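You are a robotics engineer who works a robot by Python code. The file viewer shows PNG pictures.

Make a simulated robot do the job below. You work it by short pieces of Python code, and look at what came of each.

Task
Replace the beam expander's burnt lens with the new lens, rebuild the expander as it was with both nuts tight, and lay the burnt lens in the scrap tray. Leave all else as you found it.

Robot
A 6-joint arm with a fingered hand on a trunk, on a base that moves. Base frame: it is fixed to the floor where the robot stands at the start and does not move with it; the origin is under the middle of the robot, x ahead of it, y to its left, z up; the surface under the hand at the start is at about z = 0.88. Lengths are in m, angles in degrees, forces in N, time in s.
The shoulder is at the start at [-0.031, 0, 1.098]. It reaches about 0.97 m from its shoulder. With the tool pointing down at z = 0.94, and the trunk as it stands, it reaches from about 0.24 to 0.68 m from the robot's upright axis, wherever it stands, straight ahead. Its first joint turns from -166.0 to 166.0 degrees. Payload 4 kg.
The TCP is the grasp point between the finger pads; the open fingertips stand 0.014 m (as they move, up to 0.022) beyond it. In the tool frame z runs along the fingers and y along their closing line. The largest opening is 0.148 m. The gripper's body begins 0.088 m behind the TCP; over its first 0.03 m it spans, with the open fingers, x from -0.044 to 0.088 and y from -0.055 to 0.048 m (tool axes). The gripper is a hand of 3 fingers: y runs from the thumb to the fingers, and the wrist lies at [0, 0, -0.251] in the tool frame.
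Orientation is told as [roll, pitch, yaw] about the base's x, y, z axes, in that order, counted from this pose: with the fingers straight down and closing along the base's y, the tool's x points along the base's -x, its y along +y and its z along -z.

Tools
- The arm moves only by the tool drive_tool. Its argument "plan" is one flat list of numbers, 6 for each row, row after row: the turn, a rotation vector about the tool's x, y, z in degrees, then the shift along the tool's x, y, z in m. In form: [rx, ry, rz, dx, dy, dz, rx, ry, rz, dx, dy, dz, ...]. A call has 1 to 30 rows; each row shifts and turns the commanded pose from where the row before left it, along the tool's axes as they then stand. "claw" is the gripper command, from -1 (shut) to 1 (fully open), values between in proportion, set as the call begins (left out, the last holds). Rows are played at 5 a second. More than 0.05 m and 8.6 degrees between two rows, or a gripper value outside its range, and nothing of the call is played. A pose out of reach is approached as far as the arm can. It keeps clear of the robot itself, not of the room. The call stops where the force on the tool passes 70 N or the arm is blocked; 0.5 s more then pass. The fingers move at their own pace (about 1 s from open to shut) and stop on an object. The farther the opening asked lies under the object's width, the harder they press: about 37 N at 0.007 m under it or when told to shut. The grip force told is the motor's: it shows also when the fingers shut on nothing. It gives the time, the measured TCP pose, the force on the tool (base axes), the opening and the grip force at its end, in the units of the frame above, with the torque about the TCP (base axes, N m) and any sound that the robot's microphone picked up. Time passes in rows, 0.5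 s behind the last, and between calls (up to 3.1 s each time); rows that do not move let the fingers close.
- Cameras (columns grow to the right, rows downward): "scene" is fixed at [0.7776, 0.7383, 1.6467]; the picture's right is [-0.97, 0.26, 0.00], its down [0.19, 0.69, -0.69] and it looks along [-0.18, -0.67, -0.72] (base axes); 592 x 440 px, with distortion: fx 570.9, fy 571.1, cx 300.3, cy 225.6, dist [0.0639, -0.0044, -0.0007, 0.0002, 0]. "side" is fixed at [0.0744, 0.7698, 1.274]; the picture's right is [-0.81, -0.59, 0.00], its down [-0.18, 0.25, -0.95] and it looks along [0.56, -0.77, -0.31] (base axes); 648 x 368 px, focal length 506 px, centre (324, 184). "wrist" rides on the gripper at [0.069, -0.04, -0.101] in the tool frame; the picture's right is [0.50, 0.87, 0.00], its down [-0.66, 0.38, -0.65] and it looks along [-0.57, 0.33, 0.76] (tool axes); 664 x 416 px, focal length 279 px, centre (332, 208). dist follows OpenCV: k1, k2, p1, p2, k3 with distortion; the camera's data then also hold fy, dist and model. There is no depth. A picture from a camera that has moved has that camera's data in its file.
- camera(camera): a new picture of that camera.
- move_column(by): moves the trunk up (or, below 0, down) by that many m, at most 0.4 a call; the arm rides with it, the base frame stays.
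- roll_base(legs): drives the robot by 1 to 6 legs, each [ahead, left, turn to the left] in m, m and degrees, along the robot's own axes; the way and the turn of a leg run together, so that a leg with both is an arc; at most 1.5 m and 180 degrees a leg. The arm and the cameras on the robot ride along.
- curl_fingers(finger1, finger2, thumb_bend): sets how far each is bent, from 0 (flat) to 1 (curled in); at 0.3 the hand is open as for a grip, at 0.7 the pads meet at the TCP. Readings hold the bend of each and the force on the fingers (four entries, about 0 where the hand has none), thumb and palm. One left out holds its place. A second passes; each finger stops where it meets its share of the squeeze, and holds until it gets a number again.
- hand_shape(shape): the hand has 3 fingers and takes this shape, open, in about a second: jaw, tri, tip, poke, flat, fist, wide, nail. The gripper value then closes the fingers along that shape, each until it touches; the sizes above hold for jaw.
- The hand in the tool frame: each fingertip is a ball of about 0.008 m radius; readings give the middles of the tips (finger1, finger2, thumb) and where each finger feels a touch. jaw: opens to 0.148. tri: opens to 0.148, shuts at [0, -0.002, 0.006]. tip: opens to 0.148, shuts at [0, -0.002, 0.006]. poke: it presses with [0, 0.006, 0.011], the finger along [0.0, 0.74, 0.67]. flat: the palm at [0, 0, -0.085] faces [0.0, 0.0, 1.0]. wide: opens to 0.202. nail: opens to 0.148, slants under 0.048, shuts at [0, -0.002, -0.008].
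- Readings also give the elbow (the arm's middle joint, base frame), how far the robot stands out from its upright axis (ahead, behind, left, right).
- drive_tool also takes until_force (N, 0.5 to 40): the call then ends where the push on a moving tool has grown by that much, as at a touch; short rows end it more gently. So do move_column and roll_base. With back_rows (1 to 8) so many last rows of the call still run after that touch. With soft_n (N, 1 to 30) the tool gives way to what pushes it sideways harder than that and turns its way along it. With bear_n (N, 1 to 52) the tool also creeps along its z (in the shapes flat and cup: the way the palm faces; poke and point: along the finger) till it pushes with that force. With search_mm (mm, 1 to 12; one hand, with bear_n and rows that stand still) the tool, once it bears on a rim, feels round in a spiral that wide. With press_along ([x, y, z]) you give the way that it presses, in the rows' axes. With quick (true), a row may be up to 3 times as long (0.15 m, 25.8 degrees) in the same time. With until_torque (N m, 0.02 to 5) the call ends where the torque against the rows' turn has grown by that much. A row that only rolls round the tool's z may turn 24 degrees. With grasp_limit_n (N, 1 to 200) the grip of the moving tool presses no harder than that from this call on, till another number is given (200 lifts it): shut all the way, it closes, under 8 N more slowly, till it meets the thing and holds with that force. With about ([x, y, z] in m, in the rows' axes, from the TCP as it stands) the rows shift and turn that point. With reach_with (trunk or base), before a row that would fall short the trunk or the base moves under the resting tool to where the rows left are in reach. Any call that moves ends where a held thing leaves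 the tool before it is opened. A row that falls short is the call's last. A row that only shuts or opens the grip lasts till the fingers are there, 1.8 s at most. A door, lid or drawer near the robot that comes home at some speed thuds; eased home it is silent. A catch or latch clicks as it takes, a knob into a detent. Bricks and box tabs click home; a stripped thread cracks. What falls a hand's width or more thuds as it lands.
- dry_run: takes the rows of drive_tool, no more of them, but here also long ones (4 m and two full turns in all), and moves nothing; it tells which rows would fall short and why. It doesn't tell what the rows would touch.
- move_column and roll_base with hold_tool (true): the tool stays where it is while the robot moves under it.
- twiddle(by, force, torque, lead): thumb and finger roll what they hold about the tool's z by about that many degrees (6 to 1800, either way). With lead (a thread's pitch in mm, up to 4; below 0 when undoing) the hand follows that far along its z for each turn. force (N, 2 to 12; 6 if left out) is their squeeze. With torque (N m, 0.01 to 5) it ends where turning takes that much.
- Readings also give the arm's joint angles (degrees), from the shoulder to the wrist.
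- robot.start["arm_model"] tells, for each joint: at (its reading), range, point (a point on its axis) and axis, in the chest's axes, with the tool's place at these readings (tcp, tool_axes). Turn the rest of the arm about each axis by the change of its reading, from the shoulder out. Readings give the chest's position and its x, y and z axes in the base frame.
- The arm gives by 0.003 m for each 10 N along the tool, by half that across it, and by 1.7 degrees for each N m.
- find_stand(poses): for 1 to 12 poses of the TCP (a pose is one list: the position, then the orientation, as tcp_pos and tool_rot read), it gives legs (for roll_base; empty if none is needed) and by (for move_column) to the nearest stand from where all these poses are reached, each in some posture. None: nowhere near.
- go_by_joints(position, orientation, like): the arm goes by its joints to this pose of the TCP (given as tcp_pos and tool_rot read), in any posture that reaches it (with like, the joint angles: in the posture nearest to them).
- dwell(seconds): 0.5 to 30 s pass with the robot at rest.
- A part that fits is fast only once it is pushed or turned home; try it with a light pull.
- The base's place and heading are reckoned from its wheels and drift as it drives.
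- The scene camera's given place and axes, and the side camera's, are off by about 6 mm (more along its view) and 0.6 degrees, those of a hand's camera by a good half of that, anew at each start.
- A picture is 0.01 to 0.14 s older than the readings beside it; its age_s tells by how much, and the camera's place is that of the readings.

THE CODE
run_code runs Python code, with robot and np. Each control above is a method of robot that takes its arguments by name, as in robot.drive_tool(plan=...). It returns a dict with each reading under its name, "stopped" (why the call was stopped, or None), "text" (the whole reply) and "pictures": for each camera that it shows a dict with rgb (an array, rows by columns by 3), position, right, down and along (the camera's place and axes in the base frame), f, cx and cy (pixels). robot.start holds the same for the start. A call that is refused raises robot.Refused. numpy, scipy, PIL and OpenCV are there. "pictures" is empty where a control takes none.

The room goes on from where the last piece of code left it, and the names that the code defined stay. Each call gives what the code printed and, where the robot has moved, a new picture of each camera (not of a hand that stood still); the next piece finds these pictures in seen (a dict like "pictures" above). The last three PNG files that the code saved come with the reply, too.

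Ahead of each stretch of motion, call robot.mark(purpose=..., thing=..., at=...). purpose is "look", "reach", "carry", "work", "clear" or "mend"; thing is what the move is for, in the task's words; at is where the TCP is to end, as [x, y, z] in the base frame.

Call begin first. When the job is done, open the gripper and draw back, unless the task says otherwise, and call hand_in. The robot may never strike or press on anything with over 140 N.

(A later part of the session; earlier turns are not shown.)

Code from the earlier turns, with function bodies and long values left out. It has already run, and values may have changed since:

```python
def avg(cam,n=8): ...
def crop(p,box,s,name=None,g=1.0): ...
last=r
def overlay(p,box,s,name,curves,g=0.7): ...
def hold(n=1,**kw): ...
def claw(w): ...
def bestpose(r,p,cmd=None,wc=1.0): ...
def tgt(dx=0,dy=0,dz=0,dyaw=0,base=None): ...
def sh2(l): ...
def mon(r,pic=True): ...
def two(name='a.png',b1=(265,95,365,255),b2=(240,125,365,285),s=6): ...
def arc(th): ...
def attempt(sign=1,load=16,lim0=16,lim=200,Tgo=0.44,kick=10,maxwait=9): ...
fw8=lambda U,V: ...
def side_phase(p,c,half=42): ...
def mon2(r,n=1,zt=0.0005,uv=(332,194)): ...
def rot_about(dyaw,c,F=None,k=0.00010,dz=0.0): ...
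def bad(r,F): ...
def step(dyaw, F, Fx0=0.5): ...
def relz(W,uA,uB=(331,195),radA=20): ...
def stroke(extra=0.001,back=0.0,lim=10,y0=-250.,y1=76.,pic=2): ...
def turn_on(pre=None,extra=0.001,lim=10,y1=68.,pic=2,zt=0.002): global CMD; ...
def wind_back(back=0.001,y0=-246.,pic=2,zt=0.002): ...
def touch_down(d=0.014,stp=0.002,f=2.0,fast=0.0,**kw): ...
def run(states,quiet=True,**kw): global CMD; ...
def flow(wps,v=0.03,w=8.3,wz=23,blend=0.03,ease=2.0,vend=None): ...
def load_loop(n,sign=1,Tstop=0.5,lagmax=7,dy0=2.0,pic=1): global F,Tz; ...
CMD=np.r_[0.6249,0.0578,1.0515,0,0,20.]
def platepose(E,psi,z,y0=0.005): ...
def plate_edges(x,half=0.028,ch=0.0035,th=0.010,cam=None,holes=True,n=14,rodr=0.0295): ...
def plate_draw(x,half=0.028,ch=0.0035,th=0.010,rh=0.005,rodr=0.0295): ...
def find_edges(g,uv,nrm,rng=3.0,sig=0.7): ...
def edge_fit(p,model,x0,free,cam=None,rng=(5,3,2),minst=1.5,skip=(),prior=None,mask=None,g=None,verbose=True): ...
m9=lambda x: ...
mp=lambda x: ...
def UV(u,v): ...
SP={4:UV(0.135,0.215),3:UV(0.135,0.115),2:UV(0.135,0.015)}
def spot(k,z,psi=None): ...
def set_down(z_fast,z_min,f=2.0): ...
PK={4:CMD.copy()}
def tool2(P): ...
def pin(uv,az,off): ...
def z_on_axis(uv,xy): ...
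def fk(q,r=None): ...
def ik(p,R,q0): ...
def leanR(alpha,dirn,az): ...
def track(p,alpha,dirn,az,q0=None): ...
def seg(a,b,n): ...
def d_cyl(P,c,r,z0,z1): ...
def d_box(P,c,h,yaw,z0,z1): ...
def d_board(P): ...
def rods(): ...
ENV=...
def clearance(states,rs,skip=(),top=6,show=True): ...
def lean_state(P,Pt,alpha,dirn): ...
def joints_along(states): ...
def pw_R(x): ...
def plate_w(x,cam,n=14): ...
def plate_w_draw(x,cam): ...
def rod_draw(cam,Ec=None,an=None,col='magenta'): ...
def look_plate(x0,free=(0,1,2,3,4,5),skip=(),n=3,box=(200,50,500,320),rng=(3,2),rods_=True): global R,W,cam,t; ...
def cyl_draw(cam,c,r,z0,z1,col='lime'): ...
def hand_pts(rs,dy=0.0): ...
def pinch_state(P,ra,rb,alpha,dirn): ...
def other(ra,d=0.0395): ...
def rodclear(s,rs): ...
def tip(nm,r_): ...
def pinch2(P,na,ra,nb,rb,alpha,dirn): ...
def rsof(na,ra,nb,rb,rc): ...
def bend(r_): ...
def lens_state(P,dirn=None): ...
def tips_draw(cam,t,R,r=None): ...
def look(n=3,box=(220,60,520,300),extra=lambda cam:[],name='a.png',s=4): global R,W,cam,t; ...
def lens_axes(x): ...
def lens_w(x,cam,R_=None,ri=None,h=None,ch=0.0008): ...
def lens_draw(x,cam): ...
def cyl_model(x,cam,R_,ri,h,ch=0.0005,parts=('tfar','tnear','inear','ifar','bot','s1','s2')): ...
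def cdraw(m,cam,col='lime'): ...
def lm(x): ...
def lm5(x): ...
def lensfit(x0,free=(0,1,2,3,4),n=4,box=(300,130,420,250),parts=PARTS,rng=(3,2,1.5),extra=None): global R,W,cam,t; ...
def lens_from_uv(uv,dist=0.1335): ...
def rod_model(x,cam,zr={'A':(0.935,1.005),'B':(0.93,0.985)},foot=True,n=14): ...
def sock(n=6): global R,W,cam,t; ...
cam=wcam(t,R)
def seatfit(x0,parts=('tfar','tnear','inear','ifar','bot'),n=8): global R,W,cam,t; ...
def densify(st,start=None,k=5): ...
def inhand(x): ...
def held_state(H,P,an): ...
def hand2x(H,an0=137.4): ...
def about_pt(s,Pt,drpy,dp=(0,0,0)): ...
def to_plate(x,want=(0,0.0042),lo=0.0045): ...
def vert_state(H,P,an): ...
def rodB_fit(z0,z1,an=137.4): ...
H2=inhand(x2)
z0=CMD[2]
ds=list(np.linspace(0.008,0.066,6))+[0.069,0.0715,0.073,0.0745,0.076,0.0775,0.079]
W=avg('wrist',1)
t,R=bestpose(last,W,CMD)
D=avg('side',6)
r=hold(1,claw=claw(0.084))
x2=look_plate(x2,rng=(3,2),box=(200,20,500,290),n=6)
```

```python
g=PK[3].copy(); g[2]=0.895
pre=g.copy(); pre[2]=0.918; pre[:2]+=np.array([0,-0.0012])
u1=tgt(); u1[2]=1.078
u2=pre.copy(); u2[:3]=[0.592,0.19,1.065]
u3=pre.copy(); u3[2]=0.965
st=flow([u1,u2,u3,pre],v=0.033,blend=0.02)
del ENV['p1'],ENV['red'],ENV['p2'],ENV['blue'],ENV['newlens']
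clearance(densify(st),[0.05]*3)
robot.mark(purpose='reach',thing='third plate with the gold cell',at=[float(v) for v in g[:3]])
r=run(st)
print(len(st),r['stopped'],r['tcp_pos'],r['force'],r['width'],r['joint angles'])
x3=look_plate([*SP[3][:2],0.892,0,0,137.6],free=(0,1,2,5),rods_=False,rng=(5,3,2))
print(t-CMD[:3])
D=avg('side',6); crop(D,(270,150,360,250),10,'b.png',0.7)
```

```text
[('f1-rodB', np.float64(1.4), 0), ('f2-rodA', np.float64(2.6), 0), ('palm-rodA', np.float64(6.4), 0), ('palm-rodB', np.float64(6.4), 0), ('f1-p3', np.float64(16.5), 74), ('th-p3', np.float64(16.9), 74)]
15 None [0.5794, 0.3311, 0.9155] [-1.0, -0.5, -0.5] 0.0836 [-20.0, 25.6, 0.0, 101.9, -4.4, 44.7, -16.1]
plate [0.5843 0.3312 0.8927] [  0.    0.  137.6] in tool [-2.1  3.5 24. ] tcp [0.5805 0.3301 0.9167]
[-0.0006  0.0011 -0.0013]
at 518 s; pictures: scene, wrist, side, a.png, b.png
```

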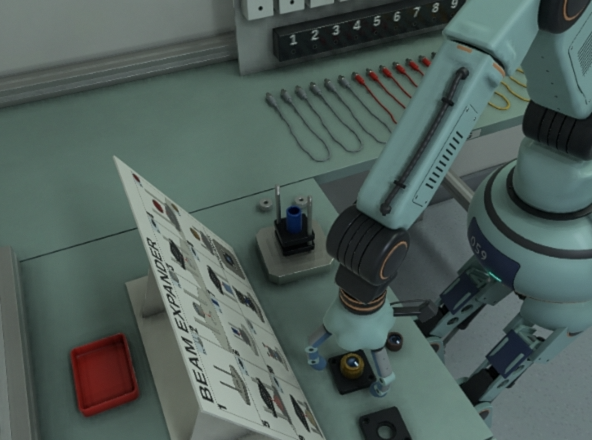

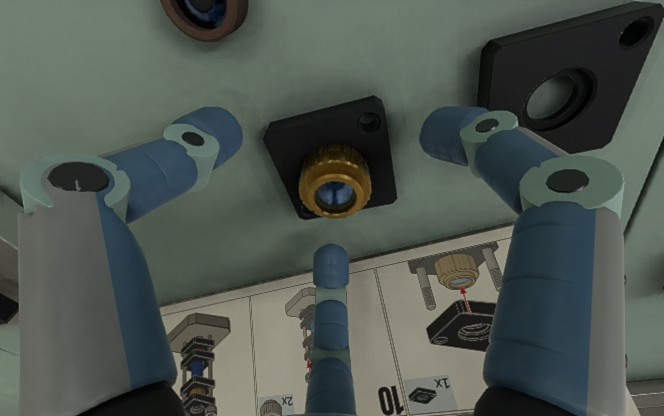

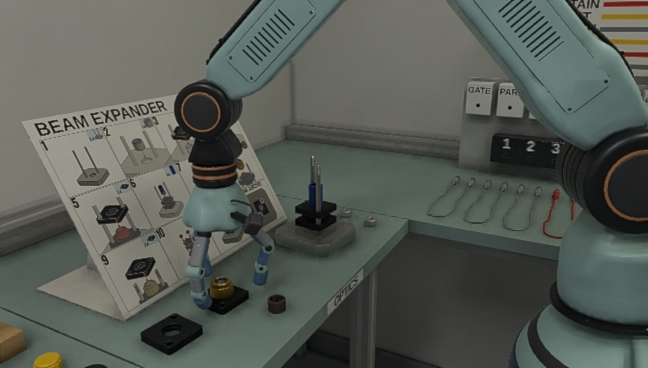

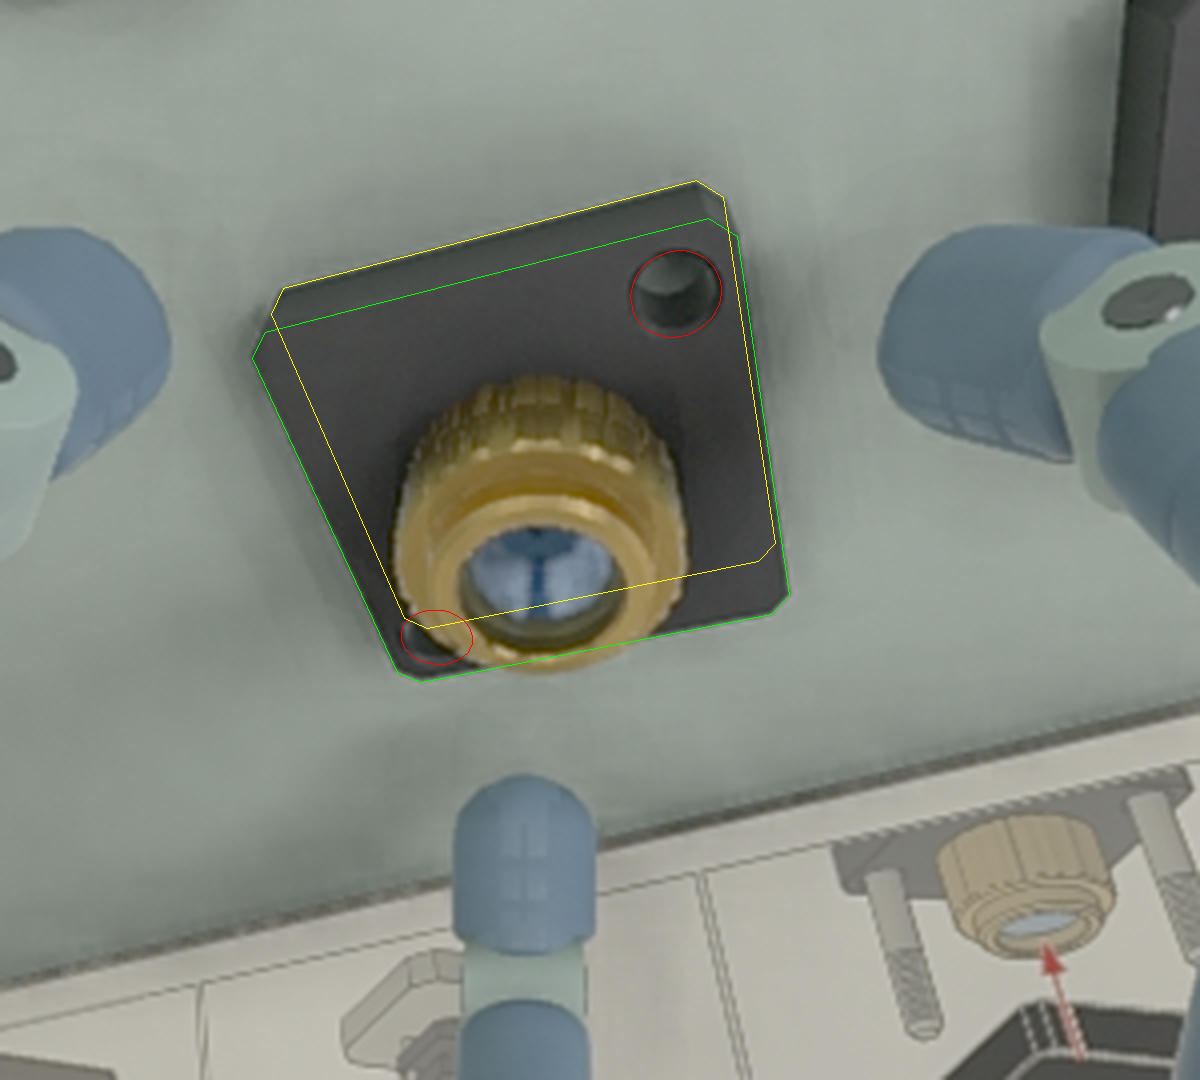

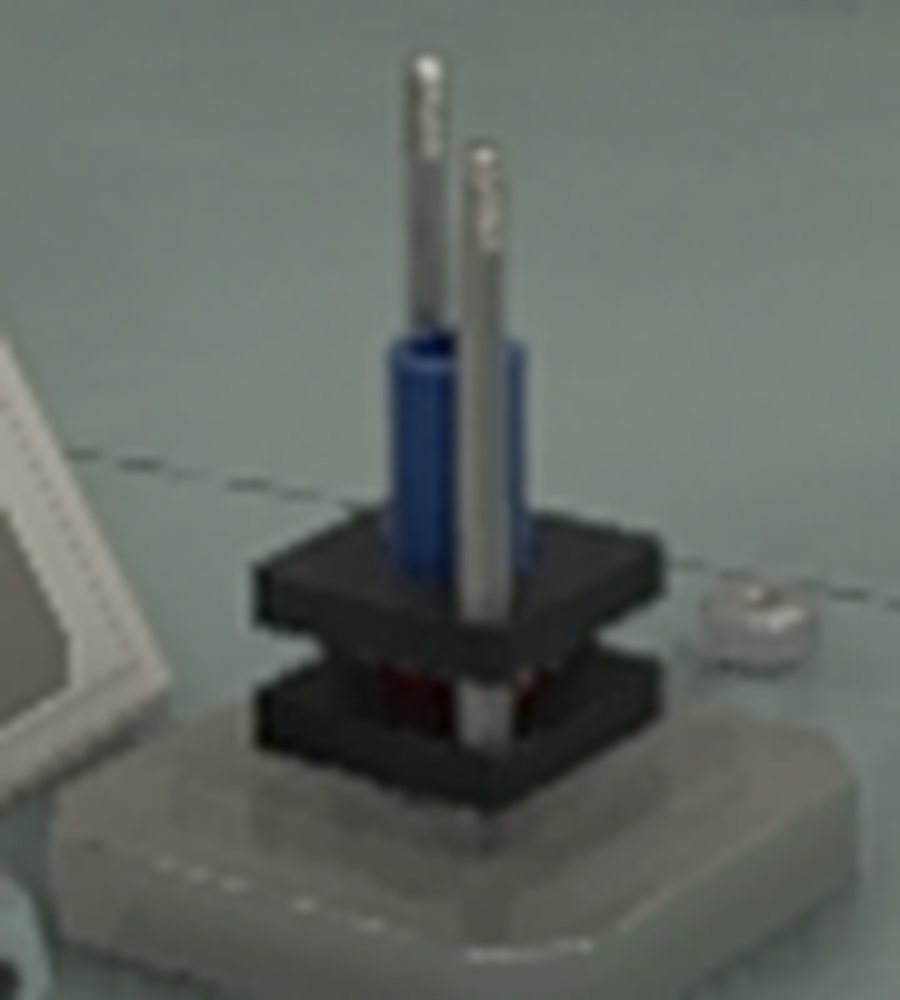

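```python
r=run(to_plate(x3,want=(0.0002,0.0038)),until_force=2.0)
print(r['stopped'],r['tcp_pos'],r['force'],r['finger forces'],r.get('touch'))
x3=look_plate(x3,free=(0,1,2,5),rods_=False,rng=(4,3,2))
d=R.T@(x3[:3]-t)
if abs(d[0])<0.0015 and abs(d[1]-0.0045)<0.0015 and d[2]<0.0048:
    r=hold(4,claw=claw(0.057),grasp_limit_n=9)
    print(r['stopped'],r['tcp_pos'],r['force'],r['width'],r['finger forces'],r['fingertips'],r.get('touch'))
    x3=look_plate(x3,free=(0,1,2,3,4,5),rods_=False,rng=(4,3,2))
```

```text
resynced [  0.5825   0.3273   0.8959   0.       0.     -42.334 ]
stopped in row 8: the force on the tool changed by as much as was asked; the commanded pose now lies on the row's line, as far along as the tool got [0.5814, 0.3285, 0.8959] [-0.4, 0.3, 0.4] [0.1, 0.3, 0.0, 0.0, 0.0, 0.1] [None, [-0.0419, 0.0294, 0.014], None]
plate [0.5838 0.3317 0.8915] [  0.    0.  137.4] in tool [0.7 3.7 4.3] tcp [0.5818 0.3284 0.8958]
None [0.5814, 0.3285, 0.8957] [-0.2, 0.4, 0.4] 0.0642 [7.7, 6.9, 0.0, 0.1, 8.4, 0.0] [[0.0337, 0.0196, 0.0054], [-0.0342, 0.019, 0.0041], [-0.0005, -0.0393, 0.0061]] [[0.0295, 0.0159, 0.0057], [-0.0298, 0.0156, 0.0052], [0.0001, -0.0336, 0.0059]]
plate [0.585  0.3323 0.8916] [ -0.2   0.7 137.7] in tool [0.2 5.  4. ] tcp [0.5818 0.3285 0.8956]
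at 522 s; pictures: scene, wrist, side, a.png
```

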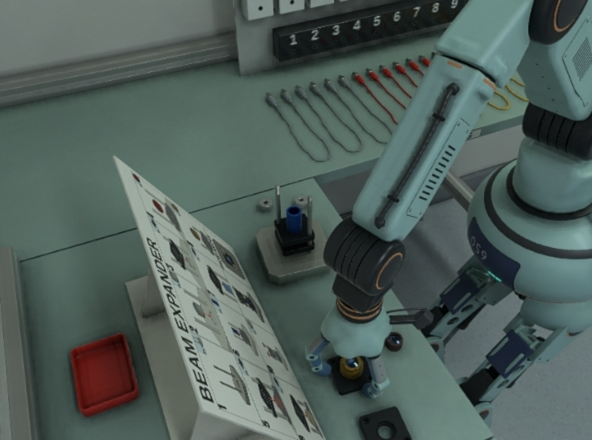

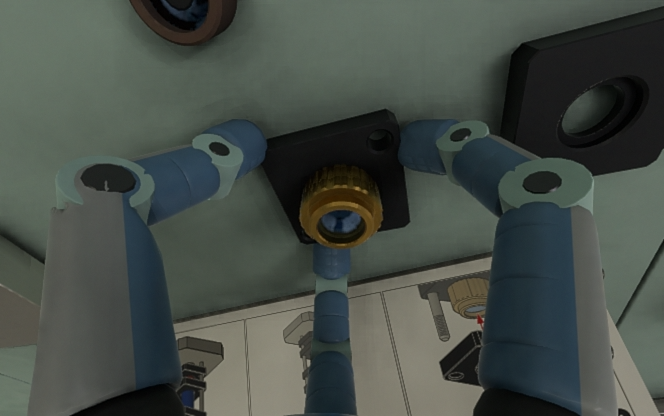

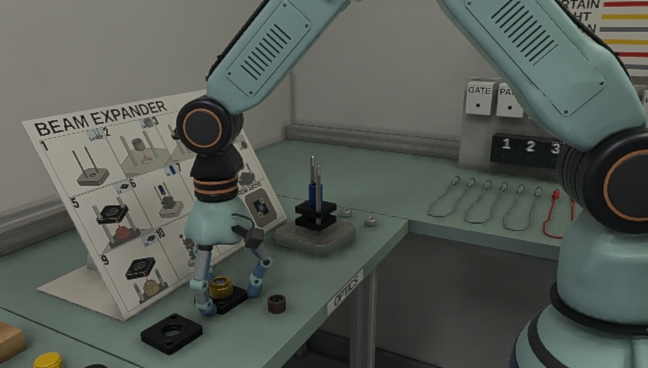

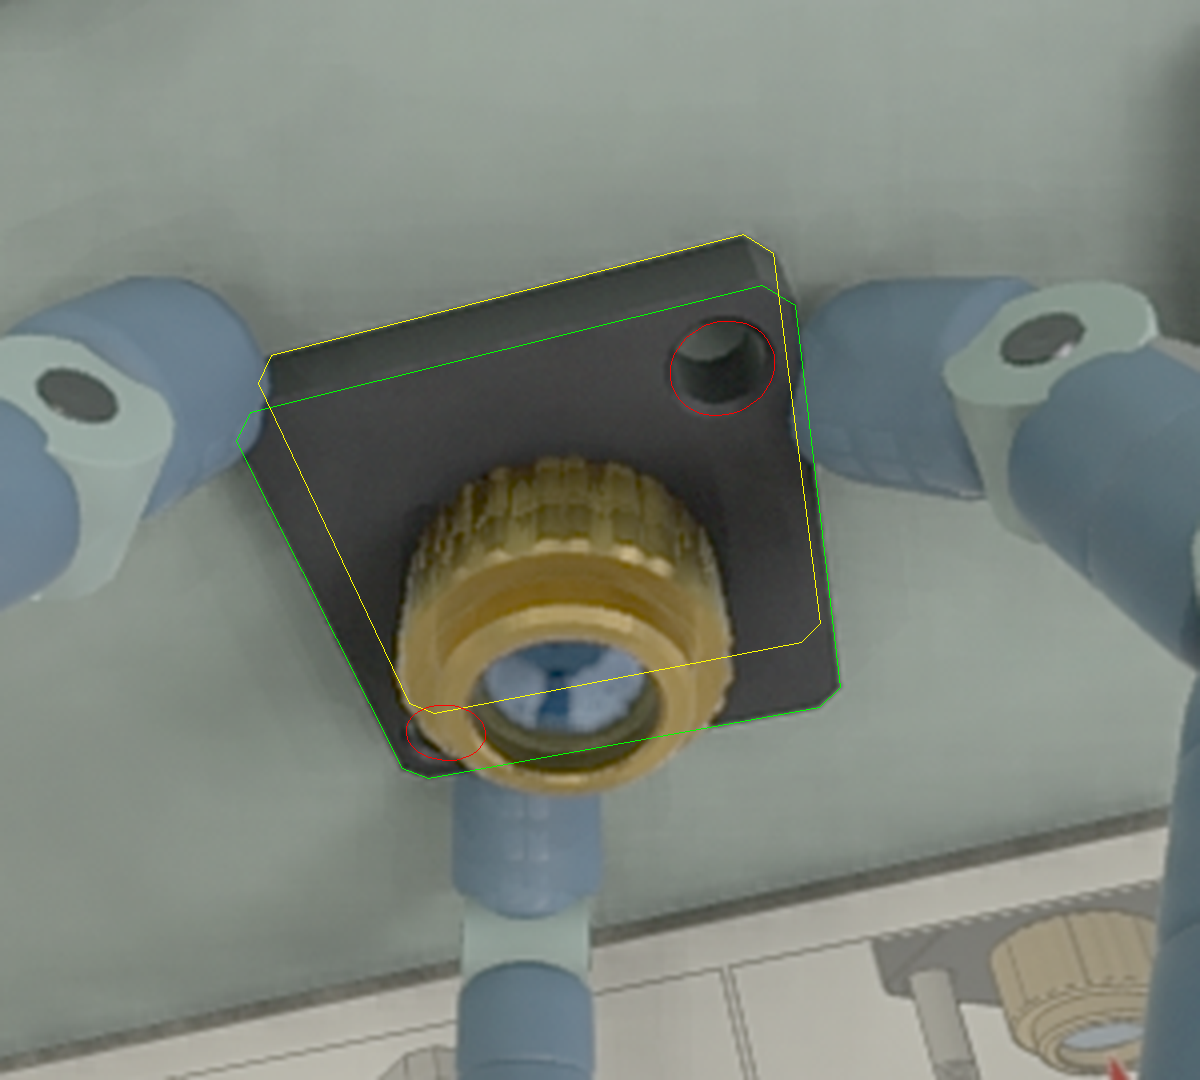

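```python
H3=inhand(x3)
Ec=np.array([0.6054,0.0759])
def carry_plate(H,name,zs):
    hv=vert_state(H,[*Ec,1.052],137.5)
    u1=tgt(dz=0.07)
    u2=hv.copy(); u2[:3]=[0.597,0.18,hv[2]+0.016]
    u3=hv.copy(); u3[2]+=0.016
    st=[tgt(dz=0.003)]+list(flow([u1,u2,u3,hv],v=0.03,blend=0.025))
    robot.mark(purpose='carry',thing=name,at=[float(v) for v in vert_state(H,[*Ec,zs],137.5)[:3]])
    r=run(st)
    print(len(st),r['stopped'],r['tcp_pos'],r['force'],r['width'],r['finger forces'],r.get('touch'))
    return r
r=carry_plate(H3,'third plate with the gold cell',0.9985)
W=avg('wrist',1); t,R=bestpose(last,W,CMD)
x3=look_plate(hand2x(H3),rng=(4,3,2),box=(200,20,500,290))
print(t-CMD[:3])
xp=edge_fit(W,lambda x:plate_w(x,cam),[0.6045,0.0773,0.950,0,0,137.4],[0,1,5],cam=cam,rng=(3,2)); print(xp)
overlay(W,(270,20,420,160),8,'b.png',plate_w_draw(xp,cam),0.6)
```

```text
15 None [0.6008, 0.0726, 1.0569] [0.4, -0.5, -1.5] 0.064 [7.3, 7.0, 0.0, 0.1, 8.5, 0.1] [[0.0296, 0.0159, 0.0057], [-0.0301, 0.0149, 0.0048], [-0.0006, -0.0339, 0.0065]]
plate [0.6042 0.0763 1.0528] [  0.1   0.4 137.3] in tool [0.1 4.8 4.1] tcp [0.601  0.0727 1.0569]
[-0.0012  0.0006  0.0009]
fit n 67 med 0.19 in 0.78 {'tn0': (3, 0.1), 'b0': (3, 0.3), 'tn1': (14, -0.0), 'b1': (14, -0.0), 'tn2': (3, 0.6), 'b2': (3, 0.4), 't3': (11, 0.7), 't4': (0, None), 't5': (2, 0.8), 't6': (3, 0.6), 't7': (11, 0.5)}
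[  0.6045   0.077    0.95     0.       0.     137.4149]
at 526 s; pictures: scene, wrist, side, a.png, b.png
```

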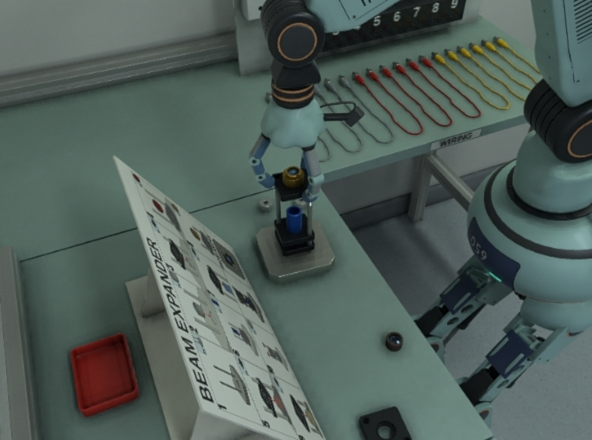

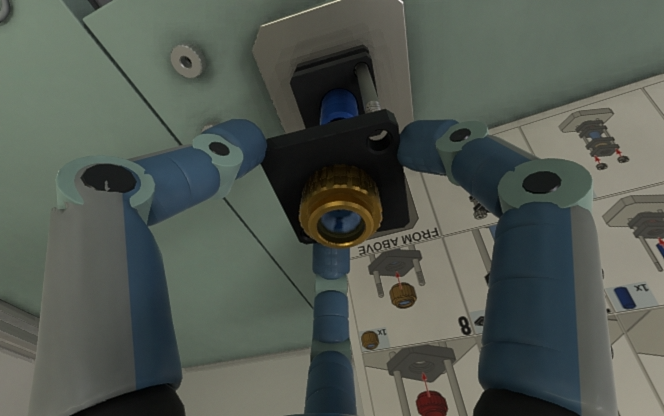

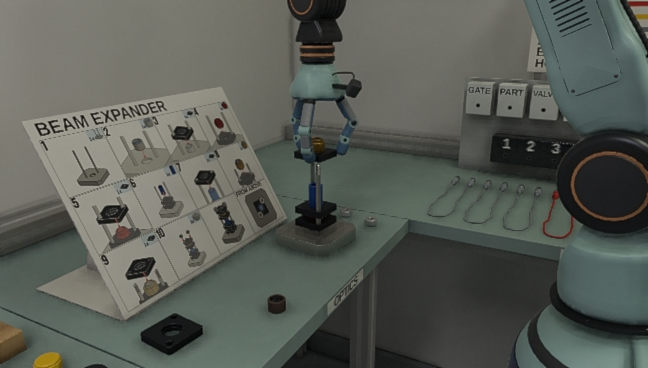

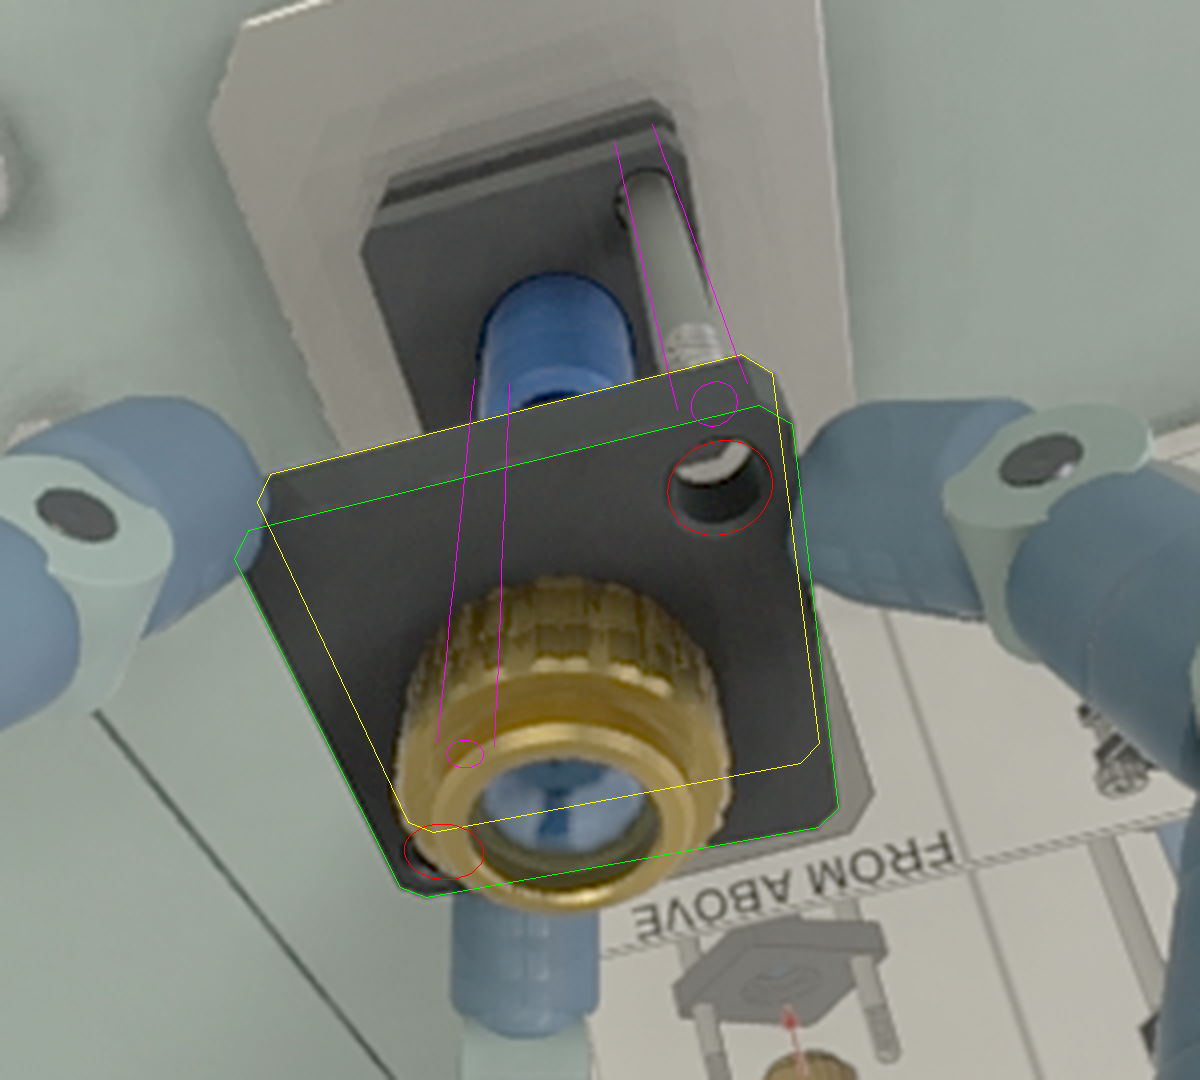

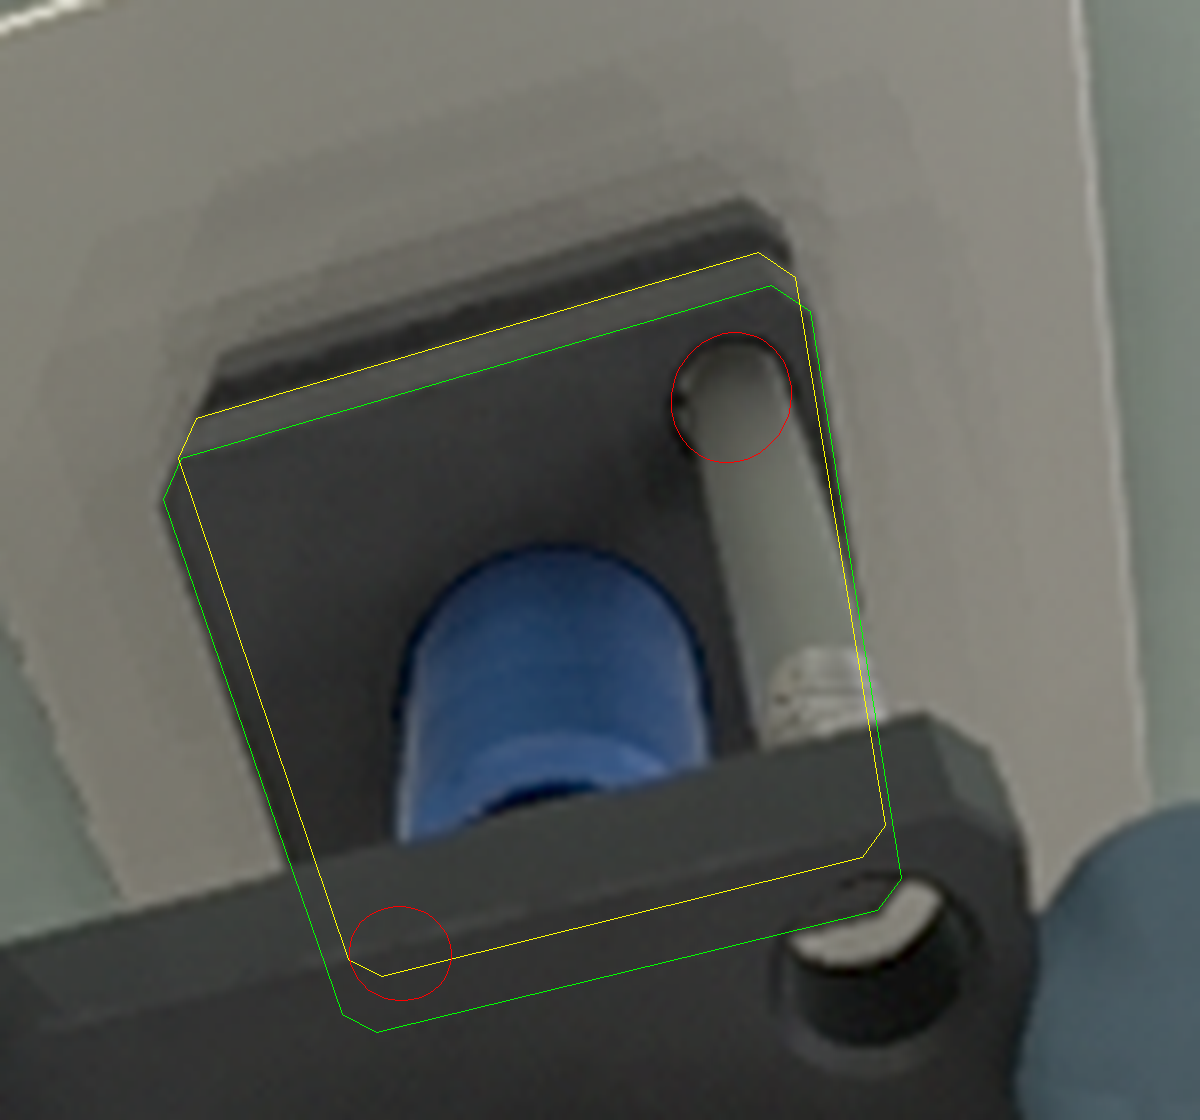

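```python
H3=inhand(x3); z0=CMD[2]
ds=list(np.arange(0.003,0.0251,0.0035))+[0.031,0.039,0.046,0.0495,0.0515,0.053,0.0545,0.056,0.0575,0.059]
r=run([tgt(dx=0.0003,dy=0.0006,dyaw=0.1,dz=-d) for d in ds],until_force=3.5)
print(r['stopped'],r['tcp_pos'],r['force'],r['torque'],r['finger forces'],r.get('touch'),CMD[2]-z0)
W=avg('wrist',1); t,R=bestpose(last,W,CMD)
x3=look_plate(hand2x(H3),rng=(4,3,2),box=(200,20,500,290))
print(t-CMD[:3])
D=avg('side',6); crop(D,(270,150,360,250),10,'b.png',0.7)
```

```text
resynced [  0.6025   0.0727   1.0002   0.       0.     -42.4466]
stopped in row 17: the force on the tool changed by as much as was asked; the commanded pose now lies on the row's line, as far along as the tool got [0.6006, 0.0741, 1.0002] [0.8, -0.2, 0.2] [-0.01, 0.02, -0.04] [7.2, 7.3, 0.0, 0.1, 9.2, 0.0] [[0.0306, 0.0167, 0.0047], [-0.0304, 0.015, 0.005], [-0.0002, -0.0349, 0.006]] -0.05582847759741272
plate [0.6044 0.0773 0.997 ] [  0.4   0.3 137.4] in tool [0.2 4.4 4. ] tcp [0.6016 0.074  1.001 ]
[-0.0009  0.0013  0.0008]
at 530 s; pictures: scene, wrist, side, a.png, b.png
```

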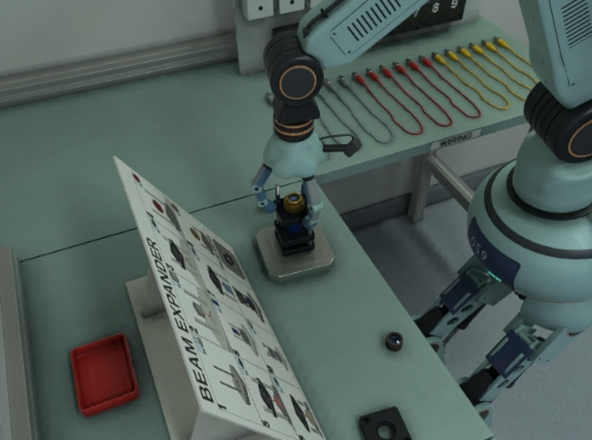

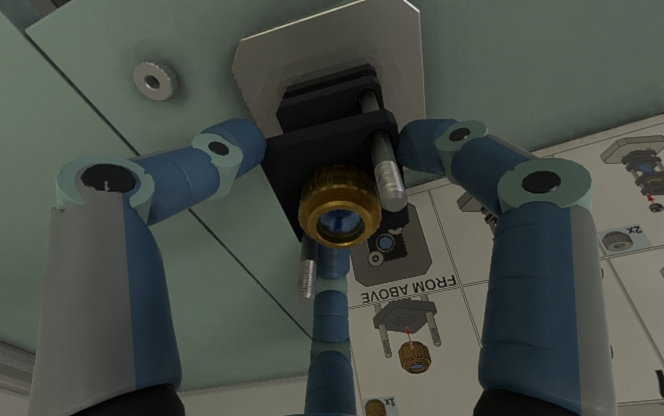

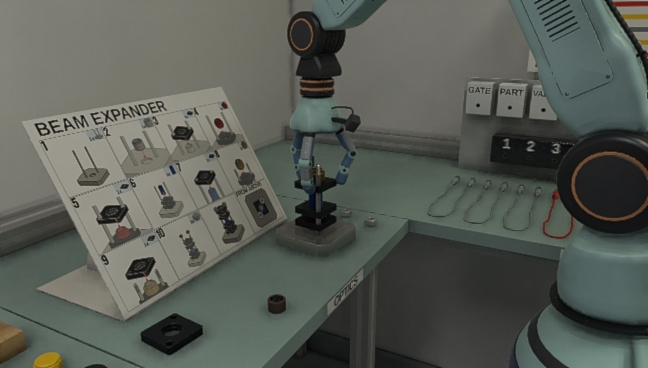

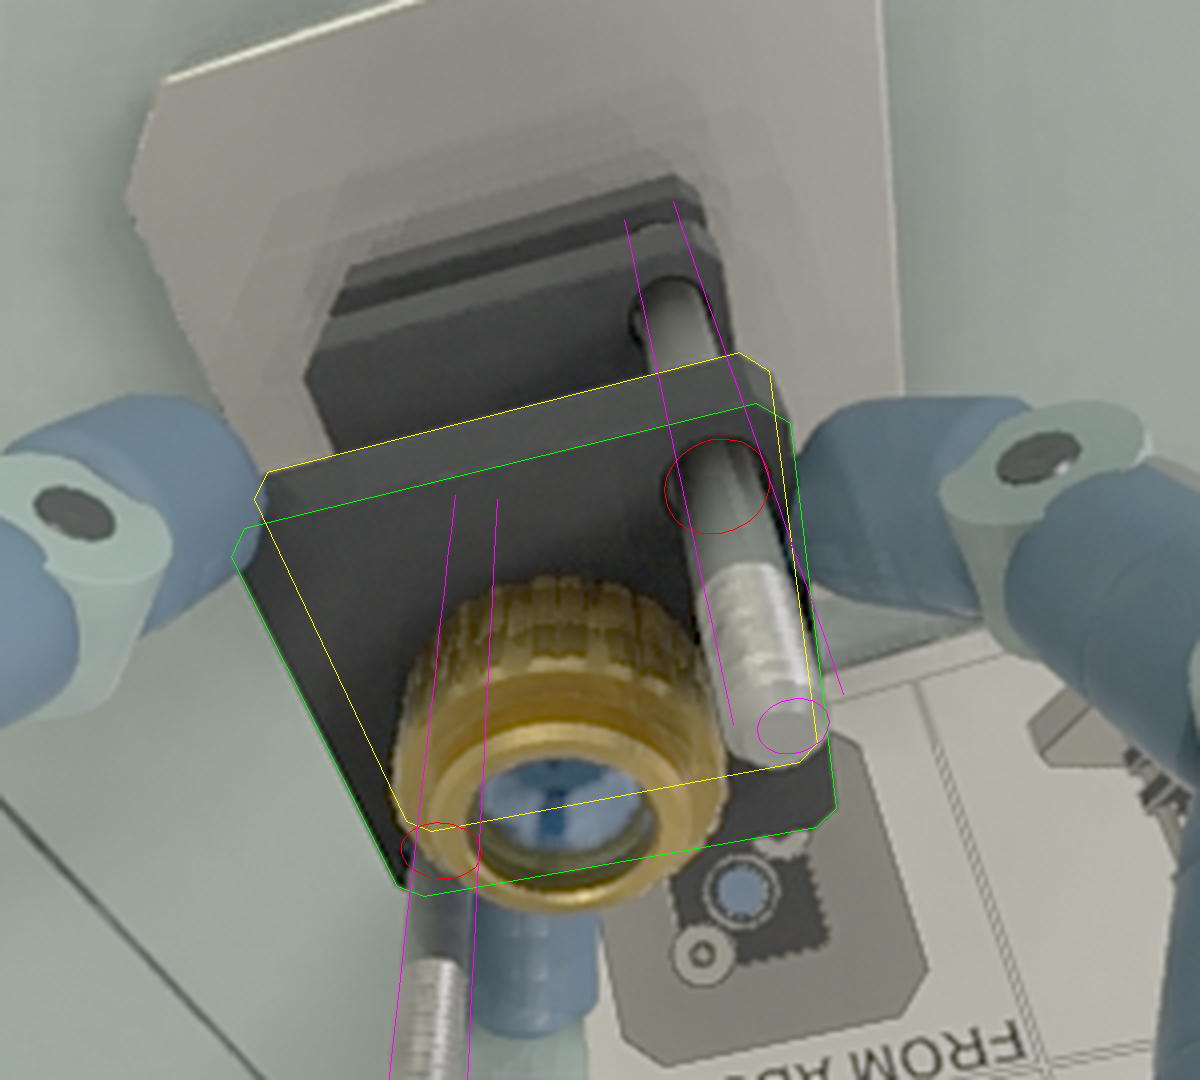

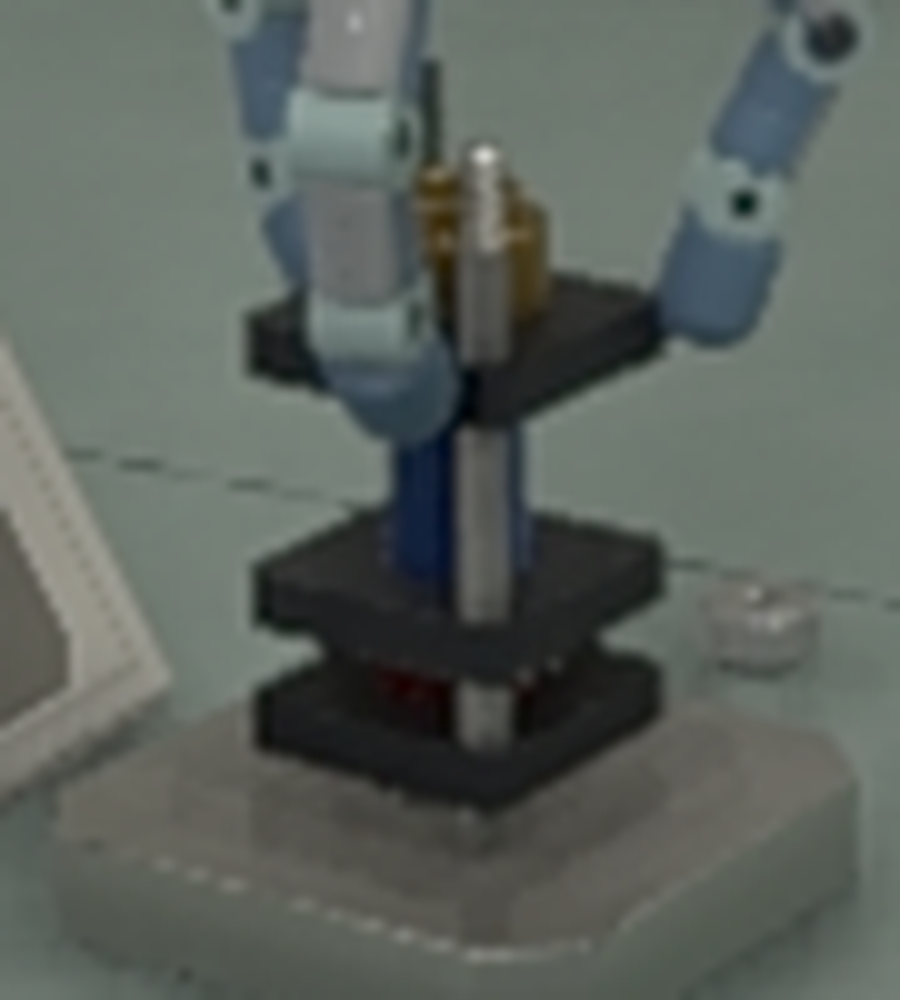

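```python
robot.mark(purpose='clear',thing='third plate with the gold cell',at=[float(CMD[0]),float(CMD[1]),1.075])
r=hold(1,claw=claw(0.084))
x3=look_plate(x3,rng=(3,2),box=(200,20,500,290),n=4)
g=PK[4].copy(); g[2]=0.895
pre=g.copy(); pre[2]=0.918; pre[:2]+=np.array([0.001,-0.002])
u1=tgt(); u1[2]=1.078
u2=pre.copy(); u2[:3]=[0.592,0.19,1.065]
u3=pre.copy(); u3[2]=0.96
st=flow([u1,u2,u3,pre],v=0.035,blend=0.02)
del ENV['p3'],ENV['gold']
clearance(densify(st),[0.05]*3)
robot.mark(purpose='reach',thing='top plate',at=[float(v) for v in g[:3]])
r=run(st)
print(len(st),r['stopped'],r['tcp_pos'],r['force'],r['width'],r['joint angles'])
x4=look_plate([*SP[4][:2],0.892,0,0,138.2],free=(0,1,2,5),rods_=False,rng=(5,3,2))
print(t-CMD[:3])
D=avg('side',6); crop(D,(270,150,360,250),10,'b.png',0.7)
```

```text
plate [0.6045 0.0773 0.9972] [  0.5   0.8 137.5] in tool [0.1 4.5 3.9] tcp [0.6016 0.074  1.0011]
[('f1-rodB', np.float64(11.1), 0), ('f2-rodA', np.float64(14.0), 0), ('f1-p4', np.float64(16.4), 79), ('th-p4', np.float64(16.7), 79), ('f2-p4', np.float64(18.1), 79), ('f1-table', np.float64(23.0), 79)]
16 None [0.5671, 0.4299, 0.9167] [0.5, -0.2, -0.6] 0.0839 [-29.9, 31.0, 0.0, 92.2, -5.9, 49.4, -5.5]
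plate [0.5696 0.4325 0.8919] [  0.    0.  137.1] in tool [ 0.1  4.6 26.2] tcp [0.5666 0.4291 0.9181]
[-0.0001  0.0012  0.0001]
at 534 s; pictures: scene, wrist, side, a.png, b.png
```

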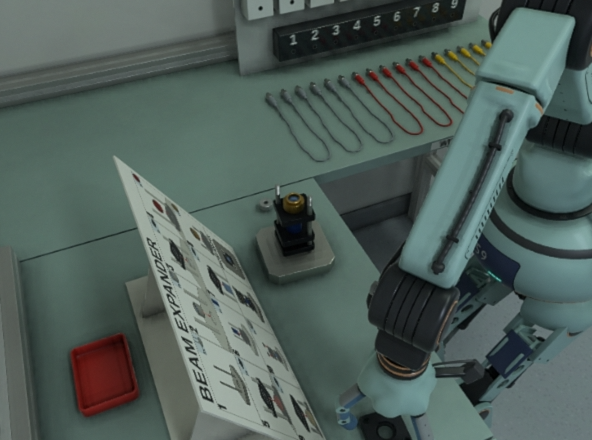

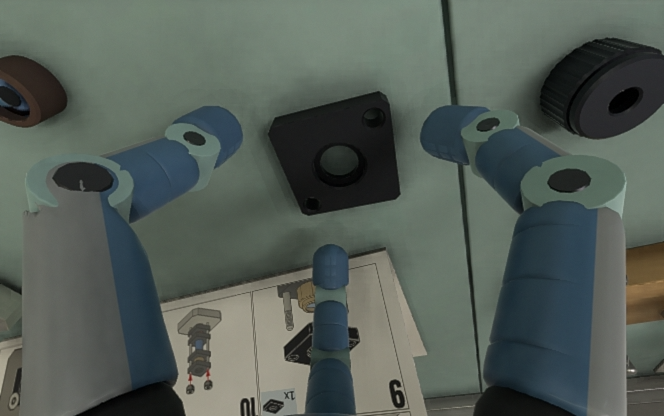

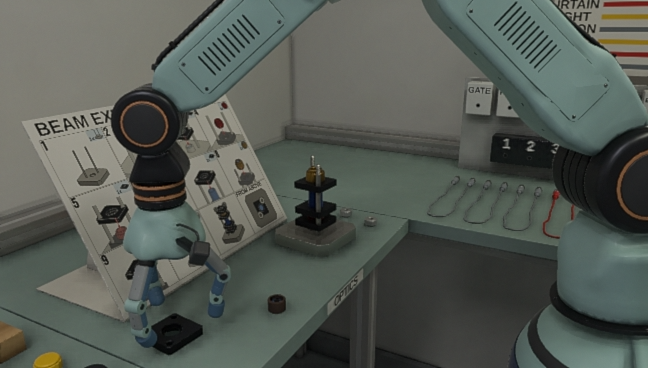

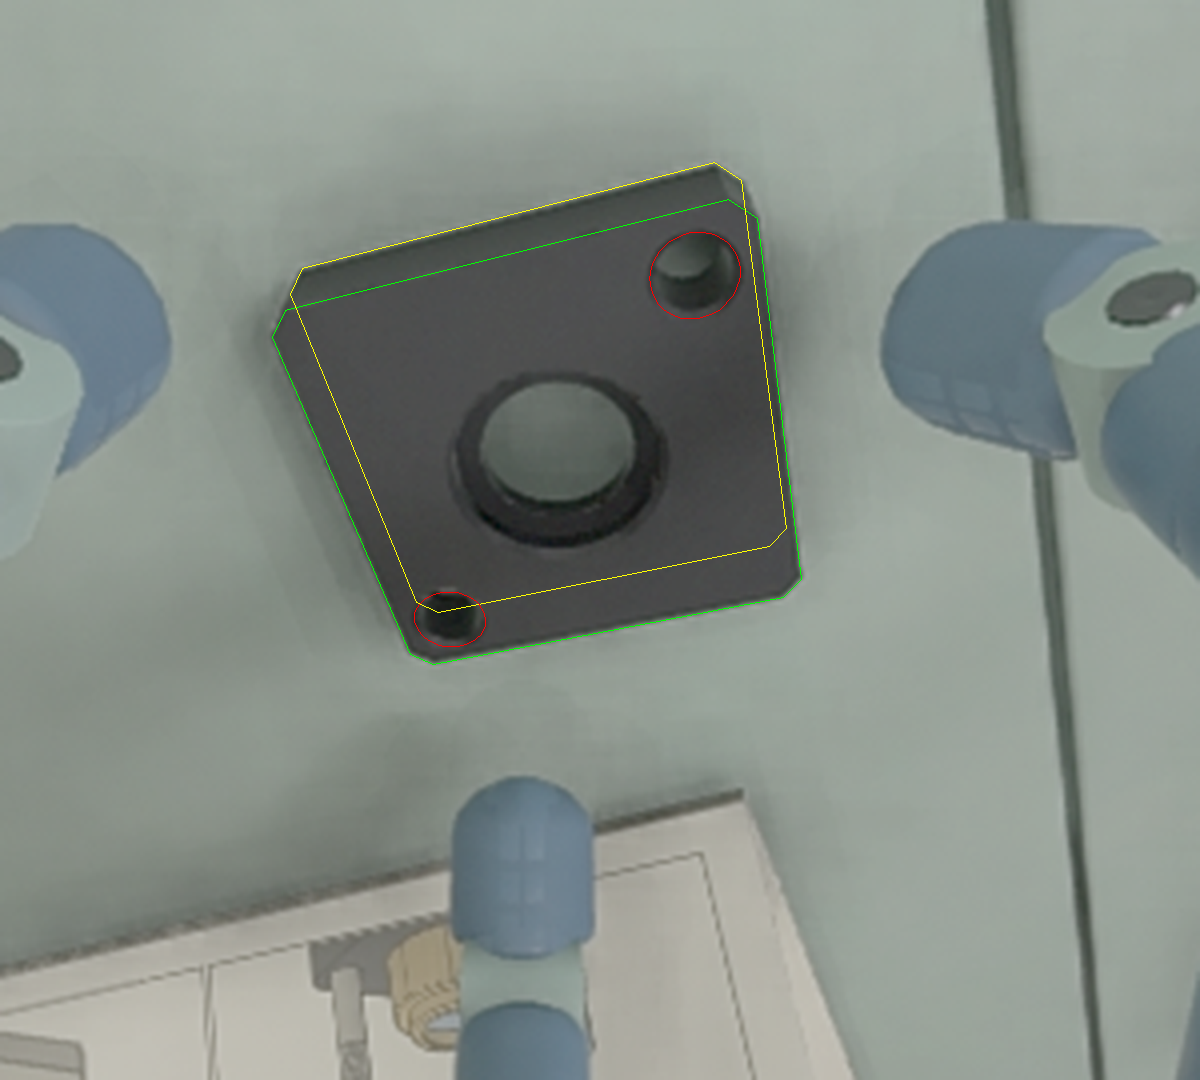

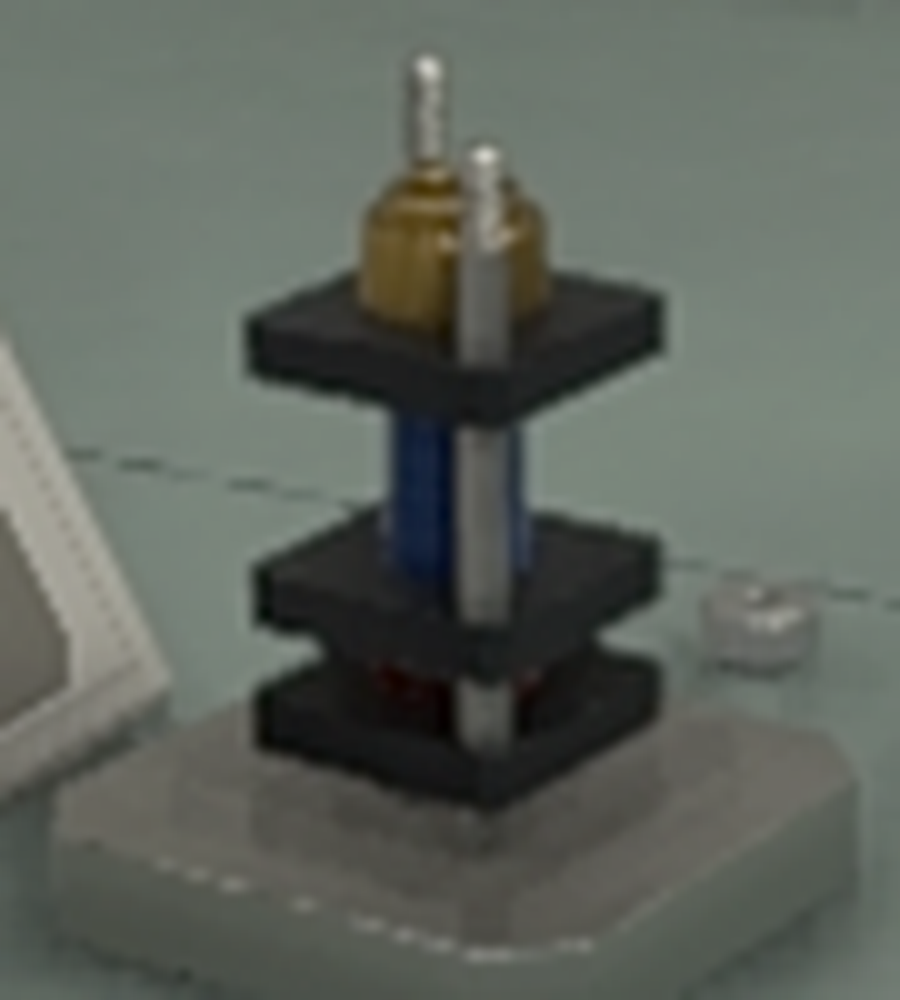

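```python
r=run(to_plate(x4,want=(0.0,0.0042)),until_force=2.0)
print(r['stopped'],r['tcp_pos'],r['force'],r['finger forces'],r.get('touch'))
x4=look_plate(x4,free=(0,1,2,5),rods_=False,rng=(4,3,2))
d=R.T@(x4[:3]-t)
if abs(d[0])<0.0015 and abs(d[1]-0.0045)<0.0015 and d[2]<0.0048:
    r=hold(4,claw=claw(0.057),grasp_limit_n=9)
    print(r['stopped'],r['tcp_pos'],r['force'],r['width'],r['finger forces'],r['fingertips'],r.get('touch'))
    x4=look_plate(x4,free=(0,1,2,3,4,5),rods_=False,rng=(4,3,2))
```

```text
resynced [  0.5669   0.4282   0.8965   0.       0.     -42.8177]
stopped in row 8: the force on the tool changed by as much as was asked; the commanded pose now lies on the row's line, as far along as the tool got [0.5658, 0.43, 0.8965] [-0.8, 0.5, 2.1] [1.3, 0.8, 0.0, 0.1, 0.0, 0.0] [[0.0443, 0.0259, 0.0147], [-0.0443, 0.0261, 0.0151], None]
plate [0.5694 0.4322 0.8923] [  0.   0. 137.] in tool [-0.1  3.9  4.3] tcp [0.5666 0.4294 0.8966]
None [0.5659, 0.4301, 0.896] [-0.4, 0.3, 0.7] 0.0637 [7.8, 8.0, 0.0, 0.1, 7.2, 0.0] [[0.0353, 0.0203, 0.0056], [-0.0338, 0.0199, 0.0052], [0.0, -0.0383, 0.0057]] [[0.0313, 0.0178, 0.0074], [-0.0319, 0.0161, 0.0061], [-0.0002, -0.0328, 0.0051]]
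plate [0.5775 0.4637 0.8744] [-114.7   88.7  125.6] in tool [15.5 32.4 21.8] tcp [0.5667 0.4294 0.8963]
at 538 s; pictures: scene, wrist, side, a.png
```

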